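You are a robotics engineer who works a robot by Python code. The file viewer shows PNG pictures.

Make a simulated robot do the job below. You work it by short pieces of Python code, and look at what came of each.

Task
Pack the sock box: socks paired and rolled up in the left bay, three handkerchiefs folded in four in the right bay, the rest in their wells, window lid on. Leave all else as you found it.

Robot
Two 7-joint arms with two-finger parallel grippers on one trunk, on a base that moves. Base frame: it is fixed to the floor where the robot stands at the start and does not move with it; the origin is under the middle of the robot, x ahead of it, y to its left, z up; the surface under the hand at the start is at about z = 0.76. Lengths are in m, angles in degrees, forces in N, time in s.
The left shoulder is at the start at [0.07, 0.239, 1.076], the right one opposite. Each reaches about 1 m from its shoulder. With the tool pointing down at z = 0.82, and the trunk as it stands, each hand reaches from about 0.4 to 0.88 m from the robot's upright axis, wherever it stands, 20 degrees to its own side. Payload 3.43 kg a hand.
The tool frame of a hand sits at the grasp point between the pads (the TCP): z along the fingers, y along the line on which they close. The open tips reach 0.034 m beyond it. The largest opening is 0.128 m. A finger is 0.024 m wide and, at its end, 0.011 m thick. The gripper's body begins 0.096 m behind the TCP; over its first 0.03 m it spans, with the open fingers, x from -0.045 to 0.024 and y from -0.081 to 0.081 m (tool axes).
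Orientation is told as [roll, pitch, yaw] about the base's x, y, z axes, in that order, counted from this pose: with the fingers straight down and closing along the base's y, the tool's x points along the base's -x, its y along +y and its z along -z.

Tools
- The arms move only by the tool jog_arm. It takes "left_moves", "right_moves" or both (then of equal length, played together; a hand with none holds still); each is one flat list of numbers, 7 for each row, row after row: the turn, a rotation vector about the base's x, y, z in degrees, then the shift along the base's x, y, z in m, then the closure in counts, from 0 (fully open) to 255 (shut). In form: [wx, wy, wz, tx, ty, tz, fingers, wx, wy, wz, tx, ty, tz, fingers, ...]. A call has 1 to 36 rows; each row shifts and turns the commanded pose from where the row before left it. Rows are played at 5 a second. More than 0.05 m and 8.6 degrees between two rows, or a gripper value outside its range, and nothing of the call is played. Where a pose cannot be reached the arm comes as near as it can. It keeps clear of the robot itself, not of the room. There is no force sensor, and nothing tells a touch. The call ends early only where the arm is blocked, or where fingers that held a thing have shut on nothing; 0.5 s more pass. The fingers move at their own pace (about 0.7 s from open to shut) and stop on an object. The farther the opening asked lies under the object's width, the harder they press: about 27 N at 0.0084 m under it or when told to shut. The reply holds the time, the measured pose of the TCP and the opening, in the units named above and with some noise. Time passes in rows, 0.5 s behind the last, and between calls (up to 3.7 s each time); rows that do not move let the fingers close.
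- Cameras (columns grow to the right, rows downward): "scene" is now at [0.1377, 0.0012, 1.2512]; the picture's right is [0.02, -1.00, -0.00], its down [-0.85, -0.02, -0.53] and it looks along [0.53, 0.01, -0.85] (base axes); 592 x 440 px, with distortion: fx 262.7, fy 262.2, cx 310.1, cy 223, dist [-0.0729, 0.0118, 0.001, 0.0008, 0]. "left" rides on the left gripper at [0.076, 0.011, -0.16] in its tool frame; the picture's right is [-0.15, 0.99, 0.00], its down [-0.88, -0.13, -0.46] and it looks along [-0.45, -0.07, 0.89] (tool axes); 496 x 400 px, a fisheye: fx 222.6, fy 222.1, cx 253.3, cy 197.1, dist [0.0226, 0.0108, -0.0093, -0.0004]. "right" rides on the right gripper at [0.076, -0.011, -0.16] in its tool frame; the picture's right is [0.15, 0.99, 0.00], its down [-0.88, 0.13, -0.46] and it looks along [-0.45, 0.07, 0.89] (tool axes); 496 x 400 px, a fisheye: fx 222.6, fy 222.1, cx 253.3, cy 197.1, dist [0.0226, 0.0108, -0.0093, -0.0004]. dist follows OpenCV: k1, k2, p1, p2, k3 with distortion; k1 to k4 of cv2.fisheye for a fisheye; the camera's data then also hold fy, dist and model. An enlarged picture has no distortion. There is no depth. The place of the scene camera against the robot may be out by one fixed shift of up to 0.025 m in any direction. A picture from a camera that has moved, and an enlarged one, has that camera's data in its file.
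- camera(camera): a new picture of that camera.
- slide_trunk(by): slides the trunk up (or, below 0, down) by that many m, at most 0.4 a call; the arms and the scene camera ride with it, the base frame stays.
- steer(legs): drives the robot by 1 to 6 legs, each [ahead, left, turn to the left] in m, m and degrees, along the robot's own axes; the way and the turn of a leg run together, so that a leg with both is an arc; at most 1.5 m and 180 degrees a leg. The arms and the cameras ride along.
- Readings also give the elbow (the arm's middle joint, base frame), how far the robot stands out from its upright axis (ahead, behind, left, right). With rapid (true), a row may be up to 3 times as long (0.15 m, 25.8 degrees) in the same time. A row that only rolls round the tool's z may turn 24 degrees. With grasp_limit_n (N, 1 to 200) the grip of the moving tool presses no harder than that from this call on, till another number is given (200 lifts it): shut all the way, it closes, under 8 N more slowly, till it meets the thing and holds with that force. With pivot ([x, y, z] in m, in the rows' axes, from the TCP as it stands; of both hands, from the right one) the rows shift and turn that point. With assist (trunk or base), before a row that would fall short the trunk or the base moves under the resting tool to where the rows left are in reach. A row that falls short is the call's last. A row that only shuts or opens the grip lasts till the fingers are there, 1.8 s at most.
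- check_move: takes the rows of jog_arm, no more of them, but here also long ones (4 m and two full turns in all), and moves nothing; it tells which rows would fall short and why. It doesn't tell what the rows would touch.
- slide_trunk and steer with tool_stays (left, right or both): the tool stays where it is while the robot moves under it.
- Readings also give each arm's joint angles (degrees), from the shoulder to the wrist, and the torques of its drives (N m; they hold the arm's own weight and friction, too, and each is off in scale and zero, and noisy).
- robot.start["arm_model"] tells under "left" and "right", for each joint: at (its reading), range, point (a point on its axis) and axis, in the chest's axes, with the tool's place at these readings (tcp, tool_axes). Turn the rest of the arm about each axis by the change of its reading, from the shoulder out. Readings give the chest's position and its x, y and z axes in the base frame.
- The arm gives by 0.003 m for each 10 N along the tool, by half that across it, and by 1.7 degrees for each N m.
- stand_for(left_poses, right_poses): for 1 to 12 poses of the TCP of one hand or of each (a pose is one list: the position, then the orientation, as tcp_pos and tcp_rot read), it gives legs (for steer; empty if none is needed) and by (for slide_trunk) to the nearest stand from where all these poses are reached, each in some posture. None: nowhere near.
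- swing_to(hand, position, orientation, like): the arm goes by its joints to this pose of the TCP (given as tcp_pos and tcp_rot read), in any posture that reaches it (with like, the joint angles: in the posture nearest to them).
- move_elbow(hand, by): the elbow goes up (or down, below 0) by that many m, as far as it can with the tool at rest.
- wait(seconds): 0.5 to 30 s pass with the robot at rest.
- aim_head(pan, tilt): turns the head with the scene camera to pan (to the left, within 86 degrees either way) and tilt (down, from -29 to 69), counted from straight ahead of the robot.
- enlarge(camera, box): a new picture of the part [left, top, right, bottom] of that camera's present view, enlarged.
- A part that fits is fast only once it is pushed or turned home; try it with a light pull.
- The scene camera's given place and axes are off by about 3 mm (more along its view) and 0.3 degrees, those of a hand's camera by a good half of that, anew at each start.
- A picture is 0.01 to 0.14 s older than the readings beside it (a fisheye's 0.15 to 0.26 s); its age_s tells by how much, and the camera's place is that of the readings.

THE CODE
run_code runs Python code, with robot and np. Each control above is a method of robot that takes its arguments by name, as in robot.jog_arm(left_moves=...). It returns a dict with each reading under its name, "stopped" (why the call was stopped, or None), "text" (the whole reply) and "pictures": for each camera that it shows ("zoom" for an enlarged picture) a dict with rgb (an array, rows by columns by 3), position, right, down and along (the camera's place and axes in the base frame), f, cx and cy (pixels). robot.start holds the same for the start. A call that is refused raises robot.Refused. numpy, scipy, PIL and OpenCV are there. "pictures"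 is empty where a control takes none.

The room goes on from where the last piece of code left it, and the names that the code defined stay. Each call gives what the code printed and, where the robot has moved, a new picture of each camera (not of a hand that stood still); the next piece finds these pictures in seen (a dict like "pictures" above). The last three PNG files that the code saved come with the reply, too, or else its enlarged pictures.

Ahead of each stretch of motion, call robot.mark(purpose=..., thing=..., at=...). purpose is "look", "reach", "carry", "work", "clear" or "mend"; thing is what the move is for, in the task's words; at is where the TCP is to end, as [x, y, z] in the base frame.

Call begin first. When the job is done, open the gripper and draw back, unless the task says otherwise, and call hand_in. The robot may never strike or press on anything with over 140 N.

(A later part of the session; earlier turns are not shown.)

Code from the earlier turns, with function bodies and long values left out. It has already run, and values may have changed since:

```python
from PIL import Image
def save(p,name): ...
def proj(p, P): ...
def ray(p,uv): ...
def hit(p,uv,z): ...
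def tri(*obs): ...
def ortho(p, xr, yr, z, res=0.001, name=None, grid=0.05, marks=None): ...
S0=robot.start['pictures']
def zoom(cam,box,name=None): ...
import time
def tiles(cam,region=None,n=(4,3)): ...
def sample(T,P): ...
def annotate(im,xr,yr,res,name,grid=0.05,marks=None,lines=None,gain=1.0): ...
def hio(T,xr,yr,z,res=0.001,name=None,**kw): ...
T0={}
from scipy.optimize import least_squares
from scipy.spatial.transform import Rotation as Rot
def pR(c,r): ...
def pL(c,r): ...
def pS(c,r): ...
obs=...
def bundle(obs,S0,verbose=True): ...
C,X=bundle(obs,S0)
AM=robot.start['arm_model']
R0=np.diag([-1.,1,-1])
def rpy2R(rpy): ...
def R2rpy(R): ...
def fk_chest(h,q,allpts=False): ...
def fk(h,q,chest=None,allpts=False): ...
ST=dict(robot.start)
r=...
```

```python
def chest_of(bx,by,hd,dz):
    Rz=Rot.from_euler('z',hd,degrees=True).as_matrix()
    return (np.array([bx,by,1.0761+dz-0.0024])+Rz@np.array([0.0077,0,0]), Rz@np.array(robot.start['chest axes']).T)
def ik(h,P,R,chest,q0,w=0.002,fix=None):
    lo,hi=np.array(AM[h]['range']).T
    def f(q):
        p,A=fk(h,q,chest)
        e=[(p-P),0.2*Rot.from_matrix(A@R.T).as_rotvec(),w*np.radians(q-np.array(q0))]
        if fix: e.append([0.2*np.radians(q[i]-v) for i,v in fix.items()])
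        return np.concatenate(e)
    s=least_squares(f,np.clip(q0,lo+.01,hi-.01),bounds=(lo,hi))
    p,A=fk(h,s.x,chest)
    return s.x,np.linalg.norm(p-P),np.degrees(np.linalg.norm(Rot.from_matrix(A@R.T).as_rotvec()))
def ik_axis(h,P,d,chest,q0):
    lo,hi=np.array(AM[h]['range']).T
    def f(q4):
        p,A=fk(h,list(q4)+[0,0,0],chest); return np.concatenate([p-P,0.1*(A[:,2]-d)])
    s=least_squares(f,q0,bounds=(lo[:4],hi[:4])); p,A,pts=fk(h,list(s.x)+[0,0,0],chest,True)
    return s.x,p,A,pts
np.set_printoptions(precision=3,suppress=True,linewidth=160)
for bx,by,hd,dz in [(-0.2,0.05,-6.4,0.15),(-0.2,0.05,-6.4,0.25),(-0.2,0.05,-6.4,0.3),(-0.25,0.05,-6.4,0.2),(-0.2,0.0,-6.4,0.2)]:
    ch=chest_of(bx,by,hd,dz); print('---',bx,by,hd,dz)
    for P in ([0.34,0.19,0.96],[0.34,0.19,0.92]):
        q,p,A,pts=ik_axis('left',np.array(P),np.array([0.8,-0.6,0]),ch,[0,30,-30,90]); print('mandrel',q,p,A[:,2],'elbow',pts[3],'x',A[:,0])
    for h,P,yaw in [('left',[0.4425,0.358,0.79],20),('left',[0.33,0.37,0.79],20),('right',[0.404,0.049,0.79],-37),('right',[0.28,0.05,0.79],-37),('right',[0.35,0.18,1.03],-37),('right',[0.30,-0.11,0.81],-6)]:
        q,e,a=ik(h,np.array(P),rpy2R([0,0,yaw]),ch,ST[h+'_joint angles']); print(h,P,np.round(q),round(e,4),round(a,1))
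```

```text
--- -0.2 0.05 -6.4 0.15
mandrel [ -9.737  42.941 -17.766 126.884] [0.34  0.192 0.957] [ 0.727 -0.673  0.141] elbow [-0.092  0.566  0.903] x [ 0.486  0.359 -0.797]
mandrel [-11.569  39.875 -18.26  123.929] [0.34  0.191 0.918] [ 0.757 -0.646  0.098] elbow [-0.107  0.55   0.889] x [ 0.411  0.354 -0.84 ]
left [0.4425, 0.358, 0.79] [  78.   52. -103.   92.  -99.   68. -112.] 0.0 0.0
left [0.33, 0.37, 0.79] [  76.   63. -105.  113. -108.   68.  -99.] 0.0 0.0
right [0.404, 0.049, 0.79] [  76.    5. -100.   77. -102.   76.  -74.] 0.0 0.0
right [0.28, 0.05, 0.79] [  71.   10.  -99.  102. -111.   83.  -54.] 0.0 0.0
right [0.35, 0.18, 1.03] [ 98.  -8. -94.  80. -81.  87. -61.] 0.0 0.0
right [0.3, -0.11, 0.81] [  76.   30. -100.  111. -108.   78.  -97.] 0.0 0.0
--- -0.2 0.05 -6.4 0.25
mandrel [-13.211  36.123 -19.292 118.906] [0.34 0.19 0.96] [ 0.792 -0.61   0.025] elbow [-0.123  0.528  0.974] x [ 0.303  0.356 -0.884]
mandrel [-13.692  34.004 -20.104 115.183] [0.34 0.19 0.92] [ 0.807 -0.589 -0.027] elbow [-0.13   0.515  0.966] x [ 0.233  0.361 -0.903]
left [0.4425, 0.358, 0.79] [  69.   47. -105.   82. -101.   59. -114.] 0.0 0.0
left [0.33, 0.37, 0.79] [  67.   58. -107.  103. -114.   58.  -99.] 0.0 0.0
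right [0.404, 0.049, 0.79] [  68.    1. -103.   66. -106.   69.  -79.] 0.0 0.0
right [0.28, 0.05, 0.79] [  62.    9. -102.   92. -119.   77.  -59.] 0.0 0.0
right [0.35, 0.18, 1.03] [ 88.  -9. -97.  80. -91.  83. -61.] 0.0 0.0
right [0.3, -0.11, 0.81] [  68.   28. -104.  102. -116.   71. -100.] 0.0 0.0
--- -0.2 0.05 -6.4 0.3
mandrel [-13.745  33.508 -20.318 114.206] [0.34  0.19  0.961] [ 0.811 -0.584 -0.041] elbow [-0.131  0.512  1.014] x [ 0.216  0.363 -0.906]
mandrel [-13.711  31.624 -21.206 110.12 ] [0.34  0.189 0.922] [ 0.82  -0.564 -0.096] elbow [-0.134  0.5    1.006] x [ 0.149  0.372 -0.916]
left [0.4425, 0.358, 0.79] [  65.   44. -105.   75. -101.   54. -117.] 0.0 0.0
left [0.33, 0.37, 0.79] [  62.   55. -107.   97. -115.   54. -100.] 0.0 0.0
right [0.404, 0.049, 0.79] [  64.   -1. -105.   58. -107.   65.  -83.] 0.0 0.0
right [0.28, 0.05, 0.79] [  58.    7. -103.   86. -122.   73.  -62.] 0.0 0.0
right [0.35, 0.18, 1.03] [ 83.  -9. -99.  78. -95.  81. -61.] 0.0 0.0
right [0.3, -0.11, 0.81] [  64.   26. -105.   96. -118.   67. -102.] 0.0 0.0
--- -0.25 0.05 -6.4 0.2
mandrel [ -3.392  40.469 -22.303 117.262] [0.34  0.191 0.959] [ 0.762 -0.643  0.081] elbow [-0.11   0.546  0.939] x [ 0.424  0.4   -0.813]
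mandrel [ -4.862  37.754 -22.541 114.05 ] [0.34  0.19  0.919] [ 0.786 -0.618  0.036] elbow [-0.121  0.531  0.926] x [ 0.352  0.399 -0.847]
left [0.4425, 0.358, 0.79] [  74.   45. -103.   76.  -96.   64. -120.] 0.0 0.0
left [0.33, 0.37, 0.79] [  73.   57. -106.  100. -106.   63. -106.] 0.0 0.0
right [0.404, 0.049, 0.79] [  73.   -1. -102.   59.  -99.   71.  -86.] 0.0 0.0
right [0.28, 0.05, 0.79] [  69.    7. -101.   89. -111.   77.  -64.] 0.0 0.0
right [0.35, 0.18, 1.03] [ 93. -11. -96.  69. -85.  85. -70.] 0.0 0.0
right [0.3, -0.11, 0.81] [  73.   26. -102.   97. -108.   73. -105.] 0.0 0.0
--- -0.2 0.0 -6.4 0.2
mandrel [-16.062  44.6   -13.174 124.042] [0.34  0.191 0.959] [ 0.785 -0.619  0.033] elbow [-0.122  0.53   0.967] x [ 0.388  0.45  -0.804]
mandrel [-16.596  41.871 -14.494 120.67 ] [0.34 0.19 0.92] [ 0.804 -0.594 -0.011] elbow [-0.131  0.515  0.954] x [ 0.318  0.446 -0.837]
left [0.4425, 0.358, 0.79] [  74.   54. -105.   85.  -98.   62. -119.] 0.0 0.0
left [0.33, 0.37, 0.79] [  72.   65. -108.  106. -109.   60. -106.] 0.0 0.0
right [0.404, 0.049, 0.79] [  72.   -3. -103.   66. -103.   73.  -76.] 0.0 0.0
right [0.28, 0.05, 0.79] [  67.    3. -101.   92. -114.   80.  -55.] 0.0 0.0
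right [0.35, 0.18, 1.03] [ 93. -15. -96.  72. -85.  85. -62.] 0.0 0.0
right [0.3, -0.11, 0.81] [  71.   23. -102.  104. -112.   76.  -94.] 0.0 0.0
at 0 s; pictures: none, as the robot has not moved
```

```python
from scipy.interpolate import PchipInterpolator, CubicHermiteSpline
from scipy.spatial.transform import Slerp
ZT=0.757
CMD={}; GR={'left':0.128,'right':0.128}
def upd(r,quiet=False):
    for k,v in r.items():
        if k not in('pictures','text'): ST[k]=v
    if r.get('stopped'): print('STOPPED:',r['stopped'])
    return r
def meas(h): return np.array(ST[h+'_tcp_pos']),rpy2R(ST[h+'_tcp_rot'])
def sync(*hs):
    for h in hs or ('left','right'): CMD[h]=meas(h)
def show(*hs):
    for h in hs or ('left','right'):
        P,R=meas(h); print(h,'tcp',np.round(P,4).tolist(),'rot',ST[h+'_tcp_rot'],'err mm',np.round((P-CMD[h][0])*1000,1),'w',ST[h+'_gripper_width'],'q',ST[h+'_joint angles'],'tau',ST[h+'_joint torques'])
    print('t',ST['t'],'chest',ST['chest position'],'base',ST['robot x, y, heading'])
def cnt(w): return float(np.clip(255*(1-w/0.128),0,255))
def W(P=None,R=None,g=None,tip=None,n=None,v=None):
    if R is not None and np.ndim(R)==1: R=rpy2R(R)
    return dict(P=None if P is None else np.array(P,float),R=R,g=g,tip=None if tip is None else np.array(tip,float),n=n,v=v)
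def plan(left=None,right=None,v=0.18,w=36,lim=(0.049,8.4)):
    H={h:L for h,L in(('left',left),('right',right)) if L}
    K={}
    for h,L in H.items():
        P,R=CMD[h]; g=GR[h]; ks=[(P,R,g)]
        for x in L:
            R=R if x['R'] is None else x['R']; g=g if x['g'] is None else x['g']
            if x['tip'] is not None: P=x['tip']-0.034*R[:,2]
            elif x['P'] is not None: P=x['P']
            ks.append((P,R,g))
        K[h]=ks
    n=len(next(iter(H.values()))); dur=np.zeros(n)
    for h,ks in K.items():
        assert len(ks)==n+1
        for i in range(n):
            d=np.linalg.norm(ks[i+1][0]-ks[i][0]); a=np.degrees(np.linalg.norm(Rot.from_matrix(ks[i+1][1]@ks[i][1].T).as_rotvec()))
            dur[i]=max(dur[i],5*d/(H[h][i]['v'] or v),5*a/w,H[h][i]['n'] or 1)
    sc=1.0
    while True:
        tk=np.concatenate([[0],np.cumsum(np.ceil(dur*sc-1e-6))]); N=int(tk[-1]); ts=np.arange(N+1); out={}; ok=True
        for h,ks in K.items():
            def herm(Y):
                Y=np.array(Y,float); d=PchipInterpolator(tk,Y).derivative()(tk)
                d[0]=0.5*(Y[1]-Y[0])/(tk[1]-tk[0]); d[-1]=0.3*(Y[-1]-Y[-2])/(tk[-1]-tk[-2])
                return CubicHermiteSpline(tk,Y,d)(ts)
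            Ps=herm([k[0] for k in ks])
            Rs=Slerp(tk,Rot.from_matrix([k[1] for k in ks]))(ts)
            gs=np.interp(ts,tk,[k[2] for k in ks])
            dP=np.diff(Ps,axis=0); dR=np.degrees((Rs[1:]*Rs[:-1].inv()).as_rotvec())
            if np.linalg.norm(dP,axis=1).max()>lim[0] or np.linalg.norm(dR,axis=1).max()>lim[1]: ok=False
            out[h]=np.c_[dR,dP,[cnt(g) for g in gs[1:]]]
        if ok: return out,K
        sc*=1.06
def chk(left=None,right=None,**kw):
    out,K=plan(left,right,**kw); N=len(next(iter(out.values())))
    if N>36:
        k=int(np.ceil(N/36)); o2={}
        for h,r in out.items():
            rows=[]
            for i in range(0,N,k):
                Rr=Rot.identity()
                for x in r[i:i+k]: Rr=Rot.from_rotvec(np.radians(x[:3]))*Rr
                rows.append(np.r_[np.degrees(Rr.as_rotvec()),r[i:i+k,3:6].sum(0),r[i:i+k][-1,6]])
            o2[h]=np.array(rows)
        out=o2
    t=robot.check_move(**{h+'_moves':r.ravel().tolist() for h,r in out.items()})['text']; print(N,'rows:',t)
    return t.startswith('every row')
def go(left=None,right=None,v=0.18,w=36,check=True,lim=(0.049,8.4),**kw):
    if check and not chk(left,right,v=v,w=w,lim=lim): raise RuntimeError('not in reach')
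    out,K=plan(left,right,v,w,lim); N=len(next(iter(out.values())))
    m=int(np.ceil(N/36)); ed=np.linspace(0,N,m+1).astype(int)
    for a,b in zip(ed[:-1],ed[1:]):
        r=upd(robot.jog_arm(**{h+'_moves':x[a:b].ravel().tolist() for h,x in out.items()},**kw))
        if r['stopped']:
            print(r['text']); sync(*out.keys()); raise RuntimeError('stopped')
    for h,ks in K.items(): CMD[h]=(ks[-1][0],ks[-1][1]); GR[h]=ks[-1][2]
    return r
def grip(left=None,right=None,n=1,**kw):
    d={h:g for h,g in(('left',left),('right',right)) if g is not None}
    r=upd(robot.jog_arm(**{h+'_moves':[0,0,0,0,0,0,cnt(g)]*n for h,g in d.items()},**kw)); GR.update(d); return r
def mark(p,t,at): robot.mark(purpose=p,thing=t,at=[float(a) for a in at])
CS=C.copy()
def fixs(p):
    p=dict(p); hd=ST['robot x, y, heading'][2]; Rz=Rot.from_euler('z',hd,degrees=True)
    p['position']=p['position']+Rz.apply(CS[0,:3]); Rr=Rot.from_rotvec(Rz.apply(CS[0,3:]))
    for k in('right','down','along'): p[k]=Rr.apply(p[k])
    return p
T0['scene']=[fixs(p) for p in T0['scene']]
mark('reach','socks',[0.44,0.36,0.79])
r=upd(robot.steer(legs=[[-0.2,0.01,-6.4]])); print(r['text'])
r=upd(robot.slide_trunk(by=0.25)); sync(); show()
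```

```text
t: 2.5
left_tcp_pos: [0.3613, 0.0944, 1.0011]
left_tcp_rot: [0.1, 0.2, -6.5]
left_gripper_width: 0.128
left_joint angles: [107.2, 33.6, -87.6, 107.0, -72.8, 97.1, -105.2]
left_joint torques: [26.34, -3.18, 8.31, -1.5, 0.23, 0.17, -0.07]
left_elbow: [0.276, 0.42, 1.188]
right_tcp_pos: [0.2253, -0.2822, 0.9734]
right_tcp_rot: [0.0, 0.2, -6.5]
right_gripper_width: 0.128
right_joint angles: [106.0, 53.9, -85.6, 127.3, -71.9, 97.8, -104.9]
right_joint torques: [22.28, -0.18, 12.2, -0.97, 0.13, -0.01, -0.18]
right_elbow: [0.071, -0.579, 1.156]
trunk travel left (down, up): [-0.557, 0.383]
robot x, y, heading: [-0.2002, 0.0238, -6.3]
stands out: [0.6, 0.3, 0.52, 0.64]
chest position: [-0.1958, 0.0206, 1.076]
chest axes: [[0.9936, -0.1132, -0.0038], [0.1132, 0.9936, 0.0006], [0.0037, -0.001, 1.0]]
head pan, tilt: [1.3, 57.6]
left tcp [0.3625, 0.0938, 1.2502] rot [0.1, 0.2, -6.5] err mm [0. 0. 0.] w 0.128 q [107.1, 33.5, -87.5, 107.0, -72.8, 97.1, -105.1] tau [26.64, -2.98, 8.72, -1.38, 0.28, 0.19, -0.09]
right tcp [0.2262, -0.2822, 1.2224] rot [0.0, 0.2, -6.5] err mm [0. 0. 0.] w 0.128 q [106.2, 53.9, -85.9, 127.5, -71.9, 97.7, -104.8] tau [22.58, -0.66, 12.29, -1.08, 0.19, 0.06, -0.16]
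t 6.3 chest [-0.1944, 0.0203, 1.3256] base [-0.2002, 0.0238, -6.3]
at 6 s; pictures: scene, right, left
```

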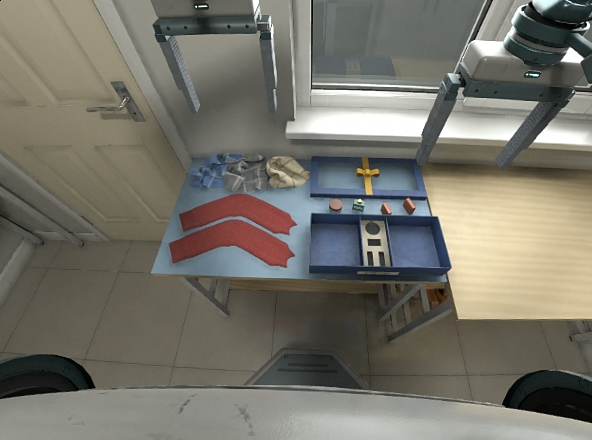

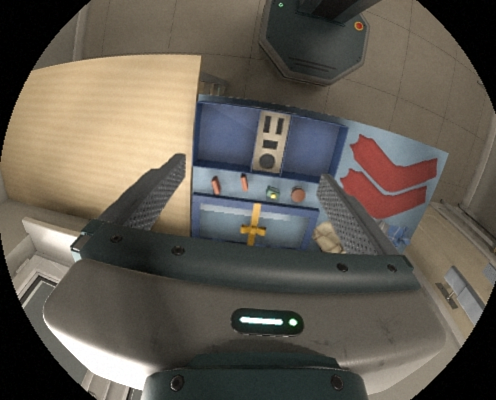

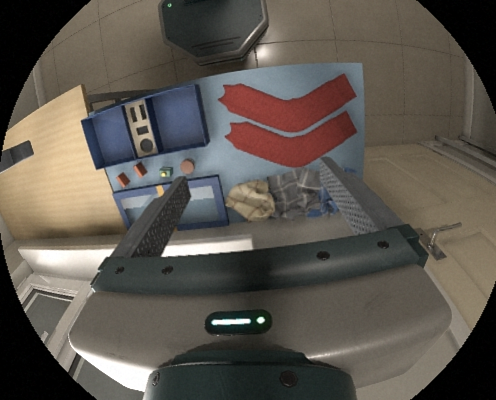

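```python
def shoot(cam,xr,yr,z,n=None,maxpx=None):
    p=robot.camera(camera=cam)['pictures'][cam]
    pc=fixs(p) if cam=='scene' else p
    zs=np.atleast_1d(z)
    G=np.array([[x,y,zz] for x in np.linspace(*xr,7) for y in np.linspace(*yr,7) for zz in zs]); uv=proj(pc,G)
    H,Wd=p['rgb'].shape[:2]
    l,t=np.clip(uv.min(0)-2,0,[Wd-20,H-20]); r,b=np.clip(uv.max(0)+2,20,[Wd,H])
    if cam!='scene': l=max(l,20); r=min(r,Wd-20)
    mp=maxpx or (100 if cam=='scene' else 95)
    n=n or (int(np.ceil((r-l)/mp)),int(np.ceil((b-t)/(mp*(0.75 if cam=='scene' else 1)))))
    T=tiles(cam,(l,t,r,b),n)+[p]
    return [fixs(q) for q in T] if cam=='scene' else T
T1={c:shoot(c,(0.17,0.75),(-0.5,0.47),0.76) for c in('scene','left','right')}
pts=[X[k] for k in('toe1','toe2','toe3','toe4','cuf1','cuf2','cuf3','cuf4')]
for c,n in zip(T1,'abc'): hio(T1[c],(0.17,0.75),(-0.5,0.47),0.76,0.0008,n+'.png',marks=pts)
```

```text
at 6 s; pictures: a.png, b.png, c.png
```

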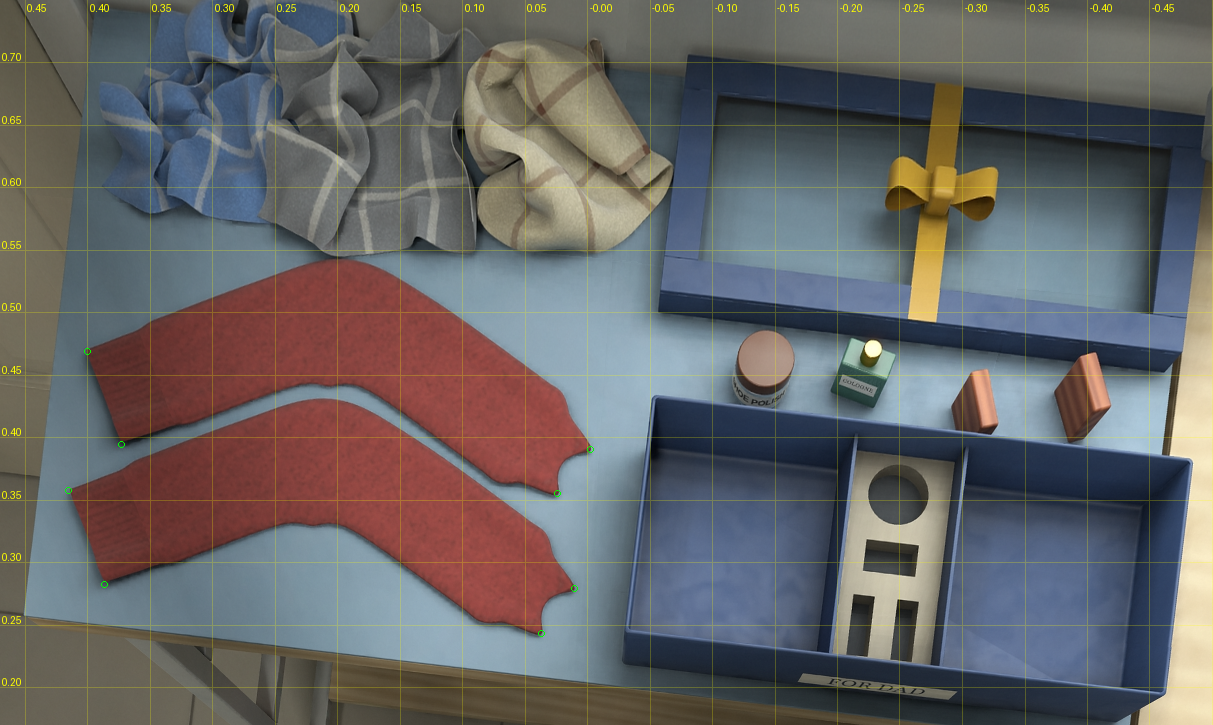

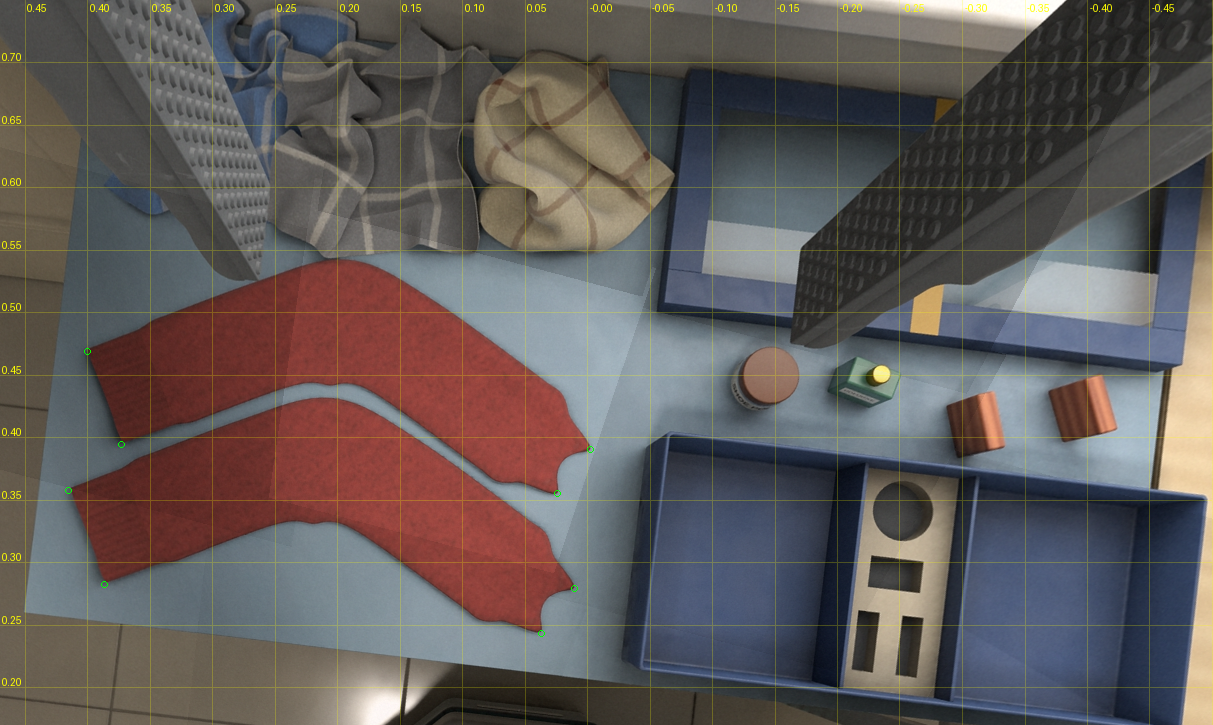

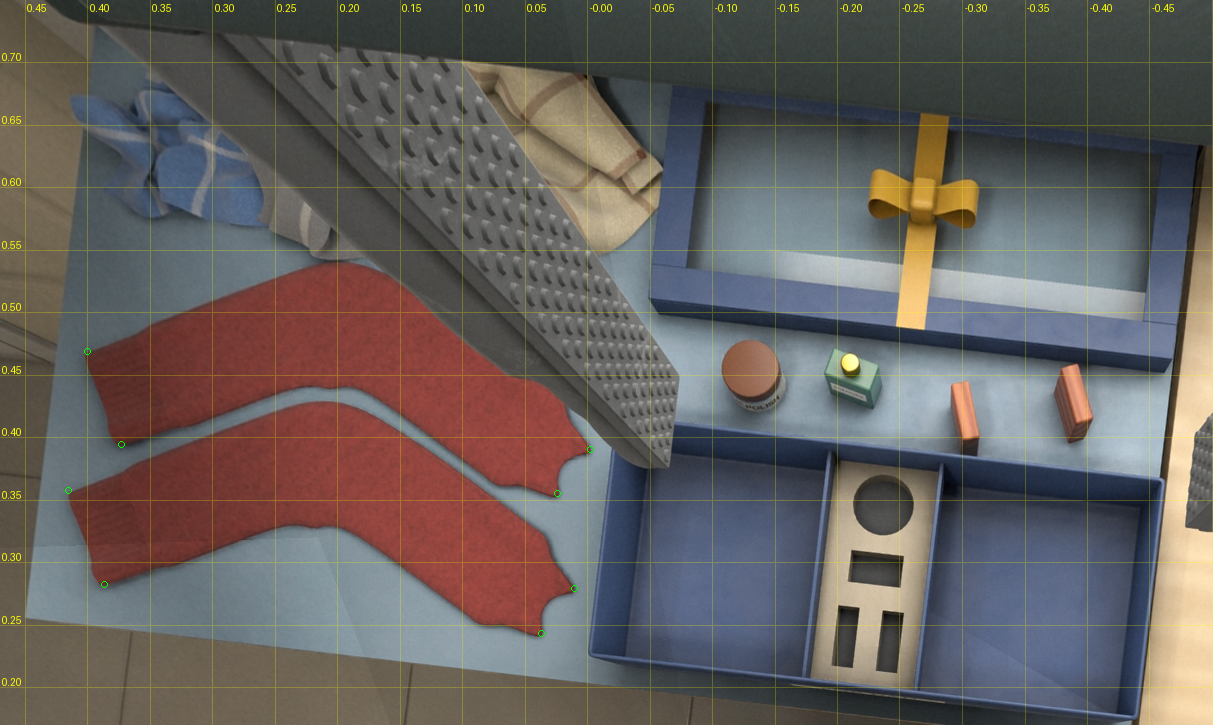

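```python
cuf=np.array([0.447,0.358]); toe=np.array([0.409,0.047])
mark('reach','far sock',[*cuf,0.79])
go(left=[W(tip=[0.44,0.34,0.88],R=[0,0,20],g=0.05),W(tip=[*cuf,0.778],g=0.042)],
   right=[W(tip=[0.40,0.03,0.88],R=[0,0,-37],g=0.05),W(tip=[*toe,0.778],g=0.042)],v=0.2)
show()
zoom('left',[180,100,330,250],'a.png'); zoom('right',[170,100,320,250],'b.png'); zoom('scene',[160,150,320,280],'c.png');
```

```text
15 rows: every row is in reach
left tcp [0.4452, 0.3588, 0.8134] rot [0.0, 0.1, 20.0] err mm [-1.8  0.8  1.4] w 0.042 q [70.2, 51.2, -102.5, 83.4, -100.6, 61.1, -117.1] tau [24.58, 3.19, 7.62, 1.3, 0.08, 0.27, -0.06]
right tcp [0.4076, 0.0481, 0.8137] rot [0.0, -0.1, -36.9] err mm [-1.4  1.1  1.7] w 0.042 q [70.3, -1.6, -104.2, 65.8, -103.6, 69.9, -77.3] tau [32.45, 0.02, 11.9, 3.29, 0.18, 0.12, -0.18]
t 10.6 chest [-0.1937, 0.0235, 1.326] base [-0.2002, 0.0238, -6.3]
at 11 s; pictures: scene, right, left, a.png, b.png, c.png
```

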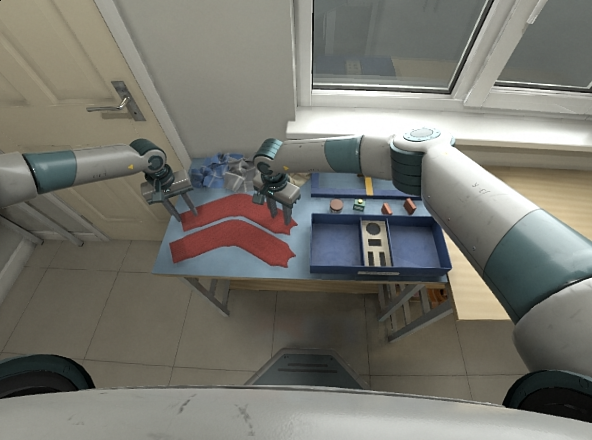

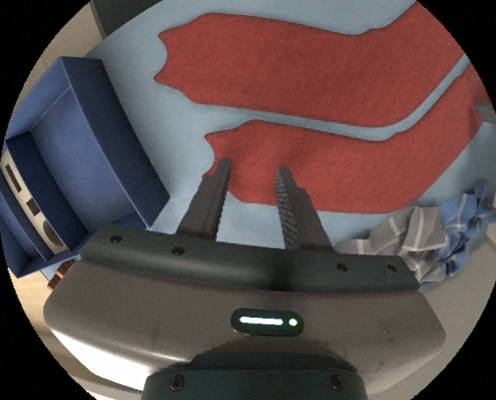

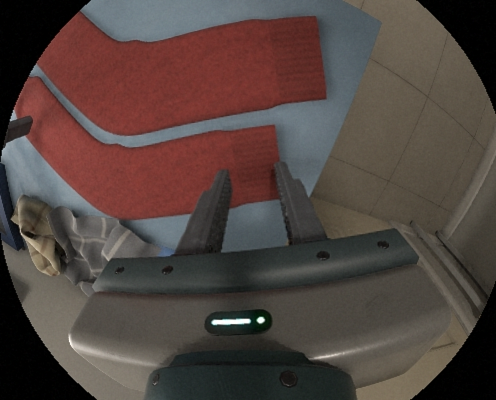

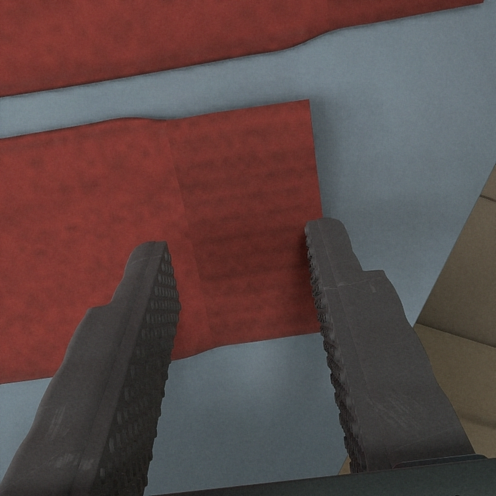

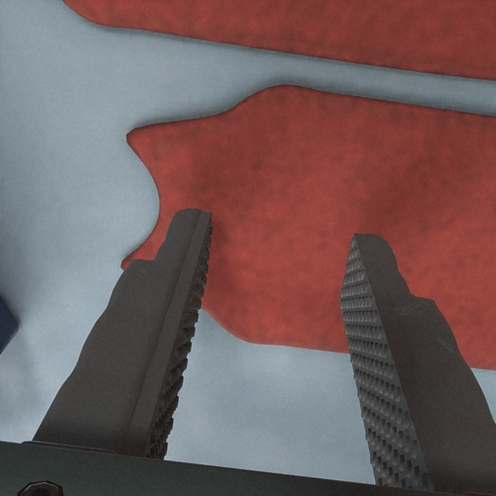

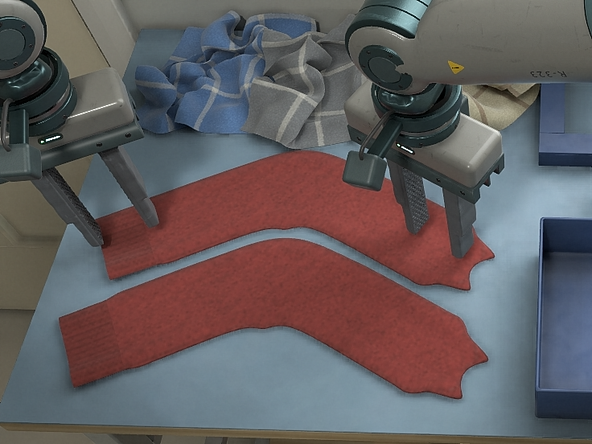

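```python
def near(cam,P,rad=0.03):
    P=np.array(P,float)
    return shoot(cam,(P[0]-rad,P[0]+rad),(P[1]-rad,P[1]+rad),P[2],n=(1,1))
def patches(views,P,name,rad=0.015,res=0.0001,gain=1.0):
    ims=[]
    for T in views:
        im=hio(T,(P[0]-rad,P[0]+rad),(P[1]-rad,P[1]+rad),P[2],res)
        n=int(round(2*rad/res)); im=np.ascontiguousarray(np.clip(im[:n,:n]*float(gain),0,255).astype(np.uint8)); c=n//2
        for d in range(0,n,6): im[c,d]=(255,255,0); im[d,c]=(255,255,0)
        ims.append(im)
    out=np.concatenate(ims,1)
    if name: Image.fromarray(out).save(name)
    return out
def tri_p(views,P,picks,rad=0.015,res=0.0001):
    n=int(round(2*rad/res)); A=np.zeros((3,3)); b=np.zeros(3); L=[]
    for i,(T,pk) in enumerate(zip(views,picks)):
        if pk is None: continue
        o=(T[0] if isinstance(T,list) else T)['position']
        Q=np.array([P[0]+rad-pk[1]*res,P[1]+rad-(pk[0]-i*n)*res,P[2]]); d=Q-o; D=np.linalg.norm(d); d/=D
        M=(np.eye(3)-np.outer(d,d)); w=1/(0.001**2+(0.003*D)**2); A+=w*M; b+=w*M@o; L.append((M,o))
    Xx=np.linalg.solve(A,b); print(np.round(Xx,4),[round(float(np.linalg.norm(M@(Xx-o)))*1000,1) for M,o in L]); return Xx
Pc=[0.257,0.451,0.757]
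V1=[near('left',Pc),T1['left'],T1['right'],T1['scene'],T0['scene']]
a=patches(V1,Pc,None,gain=1.4)
Pd=[0.3945,0.3726,0.760]
V2=[near('left',Pd),T1['left'],T0['left'],T1['scene'],near('right',Pd)]
b=patches(V2,Pd,None,gain=1.4)
Pe=[0.3552,0.0238,0.760]
V3=[near('right',Pe),T1['left'],T0['left'],T1['scene'],T0['right']]
c=patches(V3,Pe,None,gain=1.4)
Image.fromarray(np.concatenate([a,b,c])).save('a.png')
```

```text
at 11 s; pictures: a.png
```

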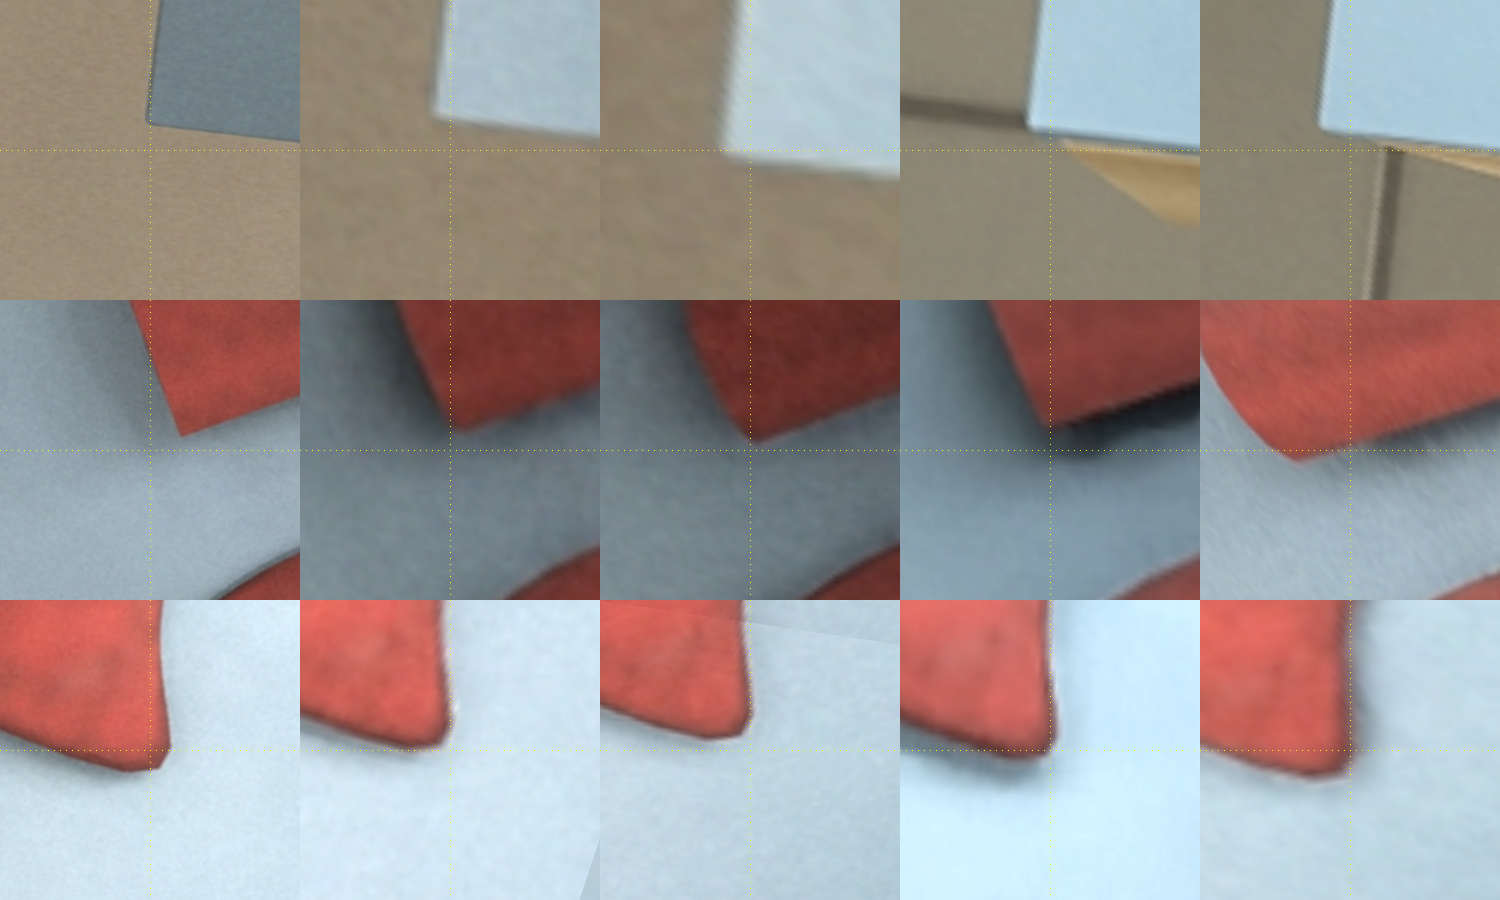

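```python
tri_p(V1,Pc,[(146,123),(434,117),(722,155),(1029,128),(1320,129)])
tri_p(V2,Pd,[(181,136),(453,134),(752,143),(1045,128),(1297,160)])
tri_p(V3,Pe,[(163,166),(445,143),(744,134),(1050,155),(1345,172)])
```

```text
[0.259 0.452 0.757] [0.8, 1.2, 3.0, 0.7, 1.3]
[0.395 0.369 0.766] [1.0, 0.9, 1.8, 1.5, 2.5]
[0.354 0.024 0.76 ] [1.3, 1.7, 2.4, 0.4, 1.6]
at 11 s; pictures: none, as the robot has not moved
```

```python
def fresh():
    r=robot.camera(camera='scene'); upd(r); return r
r=fresh(); print(r['text'][:600]); show()
go(left=[W(tip=[*cuf,0.758],n=3)],right=[W(tip=[*toe,0.758],n=3)])
show()
zoom('left',[180,100,330,250],'a.png'); zoom('right',[170,100,320,250],'b.png'); zoom('scene',[160,150,320,280],'c.png');
```

```text
taken
left tcp [0.4452, 0.3588, 0.8134] rot [0.0, 0.1, 20.0] err mm [-1.8  0.8  1.4] w 0.042 q [70.2, 51.2, -102.5, 83.4, -100.6, 61.1, -117.1] tau [24.58, 3.19, 7.62, 1.3, 0.08, 0.27, -0.06]
right tcp [0.4076, 0.0481, 0.8137] rot [0.0, -0.1, -36.9] err mm [-1.4  1.1  1.7] w 0.042 q [70.3, -1.6, -104.2, 65.8, -103.6, 69.9, -77.3] tau [32.45, 0.02, 11.9, 3.29, 0.18, 0.12, -0.18]
t 10.6 chest [-0.1937, 0.0235, 1.326] base [-0.2002, 0.0238, -6.3]
3 rows: every row is in reach
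left tcp [0.4453, 0.3593, 0.7965] rot [0.0, 0.0, 20.0] err mm [-1.7  1.3  4.5] w 0.042 q [68.6, 50.0, -102.5, 81.1, -100.8, 59.6, -117.9] tau [19.91, 2.03, 6.5, 0.93, 0.39, -0.07, -0.13]
right tcp [0.4072, 0.0477, 0.796] rot [0.1, -0.2, -36.9] err mm [-1.8  0.7  4. ] w 0.042 q [68.7, -2.3, -104.8, 63.3, -104.2, 68.5, -78.5] tau [28.71, -0.65, 9.77, 2.76, 0.17, -0.05, -0.25]
t 11.6 chest [-0.195, 0.0233, 1.3262] base [-0.2002, 0.0238, -6.3]
at 12 s; pictures: scene, right, left, a.png, b.png, c.png
```

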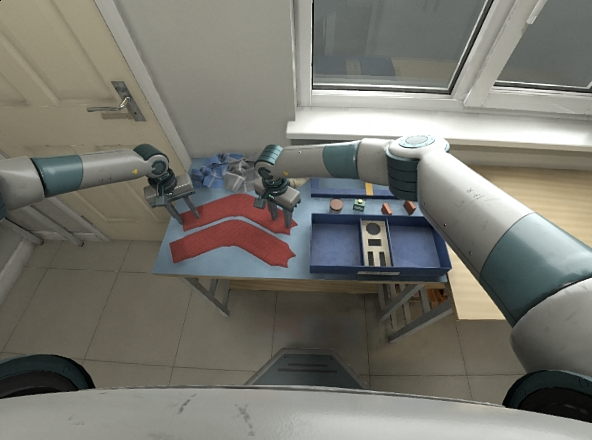

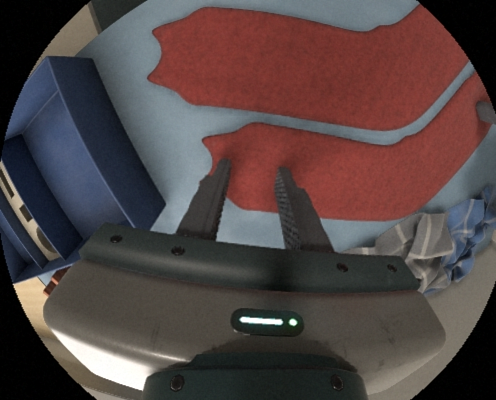

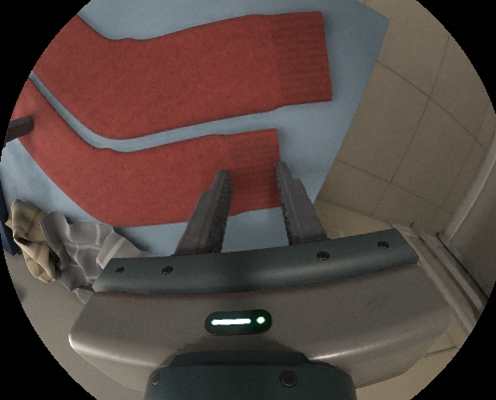

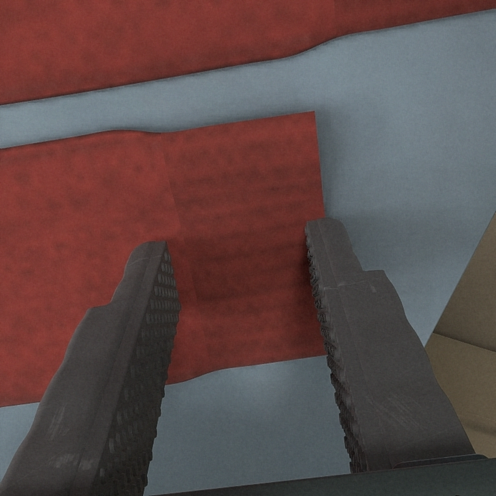

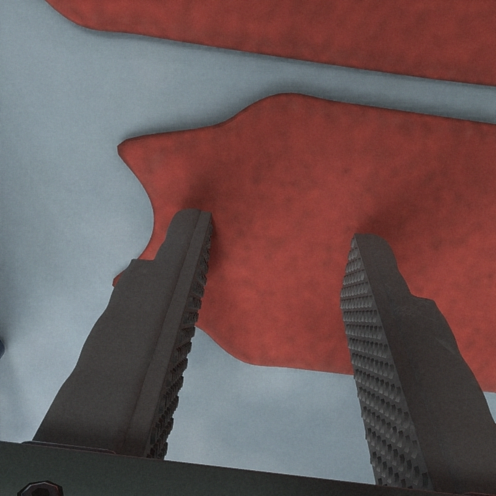

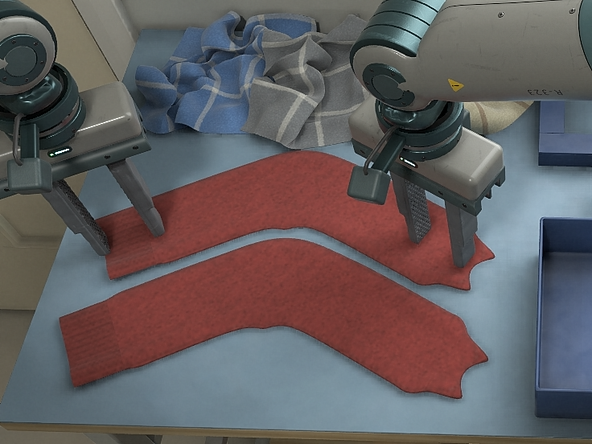

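```python
mark('work','far sock',[*cuf,0.792])
t0=time.time()
grip(left=0,right=0); show(); print(time.time()-t0)
zoom('left',[180,100,330,250],'a.png'); zoom('right',[170,100,320,250],'b.png'); zoom('scene',[160,150,320,280],'c.png');
```

```text
left tcp [0.4457, 0.3581, 0.7965] rot [-0.2, -0.1, 20.0] err mm [-1.3  0.1  4.5] w 0.0054 q [68.6, 50.1, -102.4, 81.2, -100.8, 59.4, -117.9] tau [20.81, 4.37, 5.32, 0.49, 0.01, 0.29, -0.14]
right tcp [0.4075, 0.0488, 0.7959] rot [0.5, -0.2, -36.8] err mm [-1.5  1.8  3.9] w 0.0044 q [68.7, -2.2, -104.8, 63.6, -104.5, 68.2, -78.3] tau [28.52, 0.4, 8.81, 2.63, 0.18, 0.55, -0.19]
t 16.7 chest [-0.1946, 0.0232, 1.326] base [-0.2002, 0.0238, -6.3]
48.09056568145752
at 17 s; pictures: scene, right, left, a.png, b.png, c.png
```

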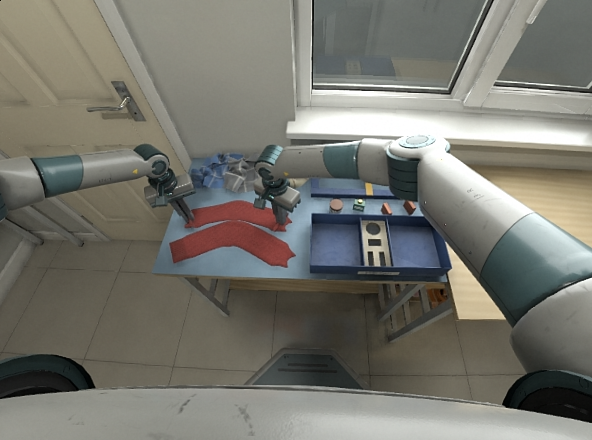

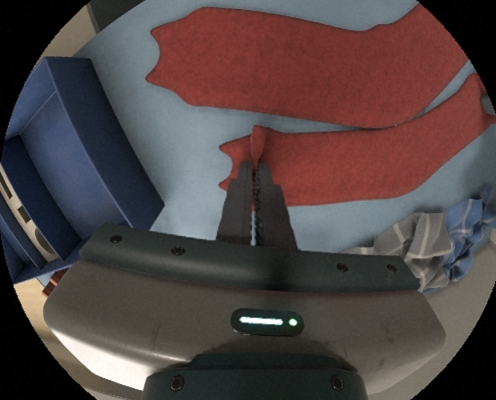

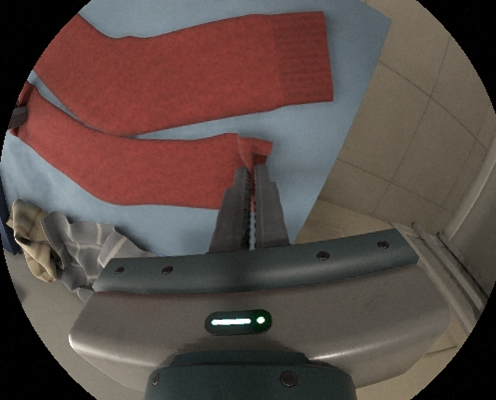

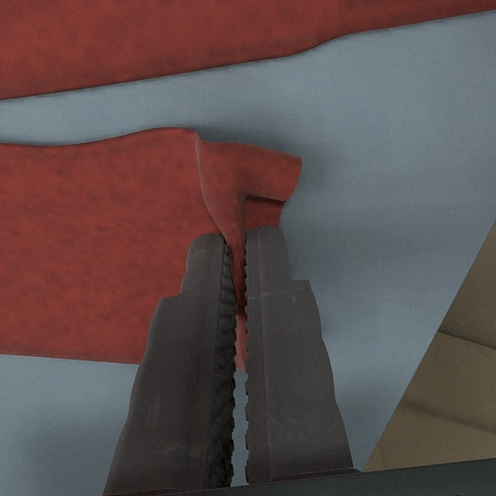

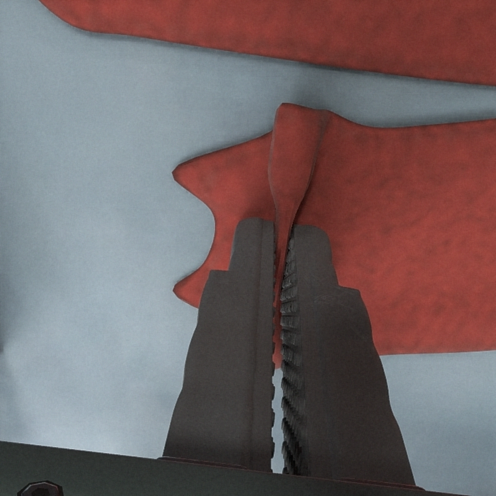

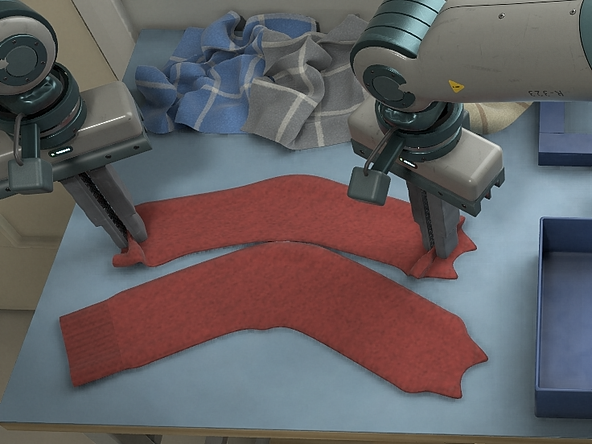

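```python
off=np.array([-0.1116,0.0135]); dl=np.array([0.345,-0.939]); dr=np.array([0.6,0.8])
cuf2=cuf+off+0.016*dl+[0.0015,-0.001]; toe2=toe+off+0.016*dr+[0.0015,-0.001]
mark('carry','far sock',[*cuf2,0.80])
go(left=[W(tip=[*(cuf+[0.0,0.0]),0.84]),W(tip=[*(cuf2+[0.035,0.003]),0.865])],
   right=[W(tip=[*(toe+[0.0,0.004]),0.84]),W(tip=[*(toe2+[0.035,-0.003]),0.865])],v=0.12)
show()
zoom('left',[20,40,330,280],'a.png'); zoom('right',[170,40,480,280],'b.png'); zoom('scene',[160,160,320,290],'c.png');
```

```text
8 rows: every row is in reach
left tcp [0.3758, 0.3595, 0.9005] rot [0.0, 0.0, 20.0] err mm [-1.6  1.   1.5] w 0.0048 q [77.3, 62.0, -102.8, 105.5, -103.1, 68.6, -106.8] tau [20.49, 1.91, 8.45, 2.16, 0.28, 0.19, -0.12]
right tcp [0.342, 0.0697, 0.901] rot [0.1, 0.1, -36.9] err mm [-1.5  0.4  2. ] w 0.0042 q [77.0, 1.5, -102.4, 86.9, -102.9, 76.7, -61.3] tau [30.14, 0.14, 13.82, 3.04, 0.16, 0.13, -0.22]
t 19.0 chest [-0.1938, 0.0236, 1.326] base [-0.2002, 0.0238, -6.3]
at 19 s; pictures: scene, right, left, a.png, b.png, c.png
```

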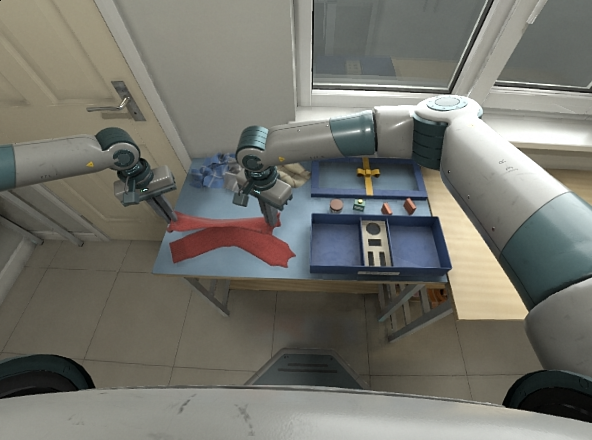

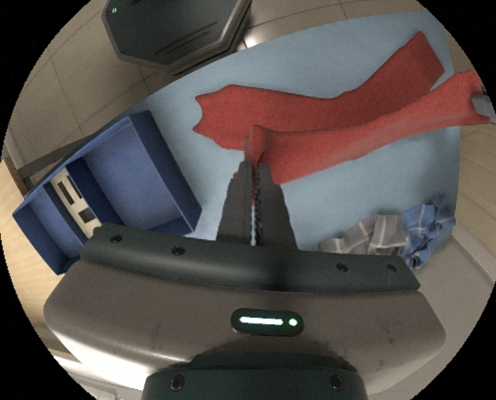

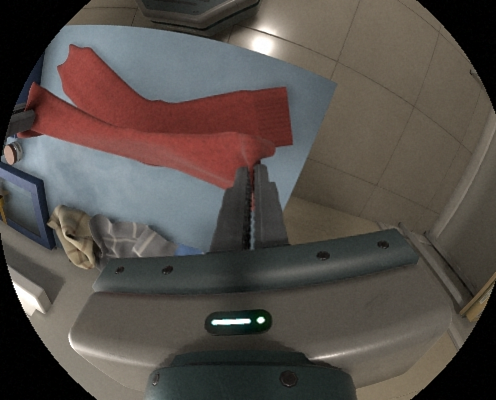

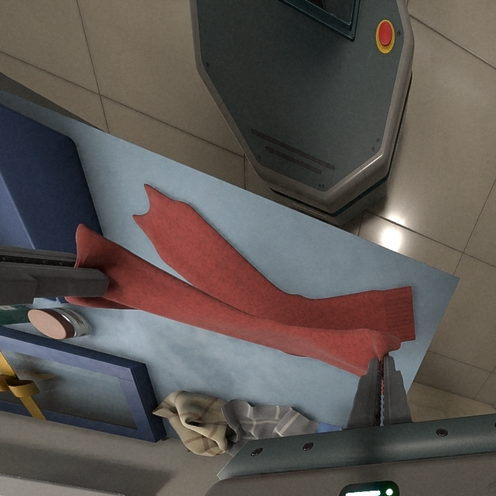

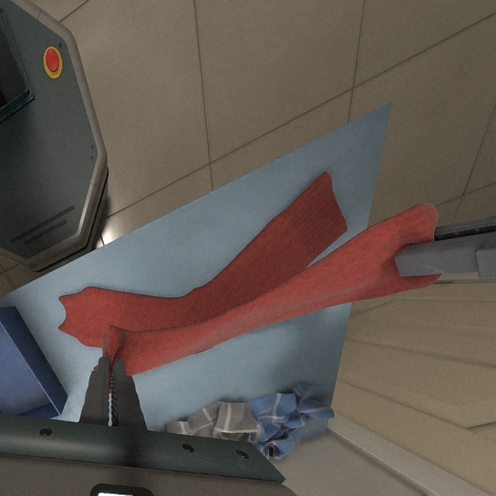

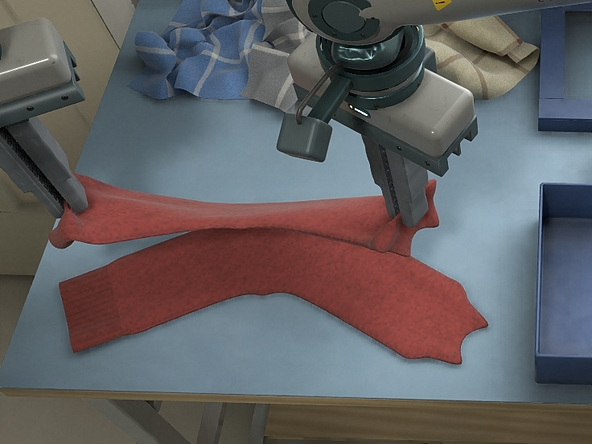

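```python
zl=zoom('left',[90,90,230,210],'a.png'); zr=zoom('right',[290,80,430,200],'b.png'); zs=fixs(zoom('scene',[190,200,260,255],'c.png'))
Sn=seen
print(tri((Sn['left'],(158,166)),(Sn['right'],(352,160))))
```

```text
(array([0.447, 0.206, 0.715]), [0.0003, 0.0003])
at 19 s; pictures: a.png, b.png, c.png
```

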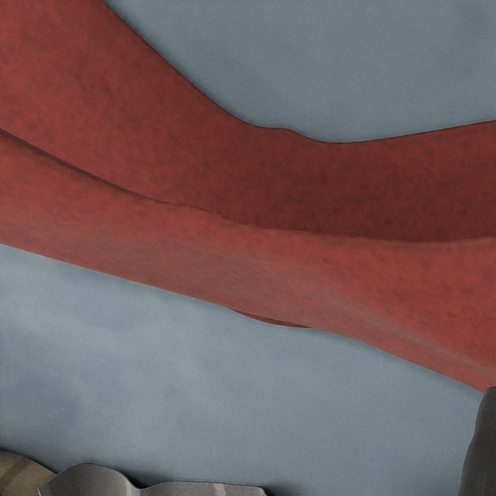

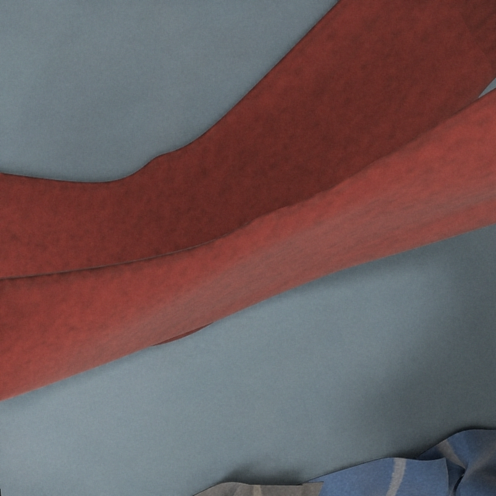

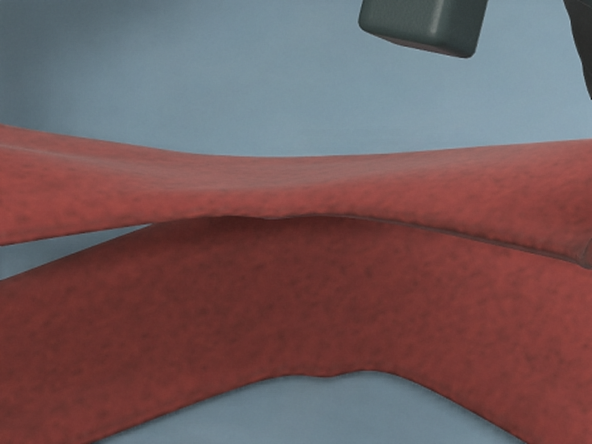

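```python
ux=np.array([0.9938,-0.1115]); uy=np.array([0.1115,0.9938])
path=[(0.070,0.838),(0.045,0.818),(0.015,0.792),(0.0,0.768)]
go(left=[W(tip=[*(cuf2+a*ux),z]) for a,z in path],right=[W(tip=[*(toe2+a*ux),z]) for a,z in path],v=0.09)
show()
def view(xr=(0.2,0.6),yr=(-0.05,0.47),z=0.762,cams=('scene','left','right'),res=0.0006,**kw):
    out={}
    for c,n in zip(cams,'abc'):
        out[c]=shoot(c,xr,yr,z); hio(out[c],xr,yr,z,res,n+'.png',**kw)
    return out
V=view(xr=(0.2,0.5))
```

```text
10 rows: every row is in reach
left tcp [0.3406, 0.3562, 0.8043] rot [0.0, 0.0, 20.0] err mm [-1.8  0.7  2.3] w 0.0048 q [66.9, 59.6, -104.7, 102.9, -111.8, 59.7, -102.7] tau [18.94, 3.79, 7.0, 2.37, 0.13, 0.18, -0.11]
right tcp [0.3071, 0.0734, 0.8044] rot [0.0, -0.2, -36.9] err mm [-1.4  1.1  2.4] w 0.0042 q [68.9, 0.0, -107.9, 83.8, -110.7, 71.1, -58.9] tau [27.78, -0.73, 12.24, 3.77, 0.15, -0.06, -0.24]
t 21.7 chest [-0.1944, 0.0236, 1.326] base [-0.2002, 0.0238, -6.3]
at 22 s; pictures: scene, right, left, a.png, b.png, c.png
```

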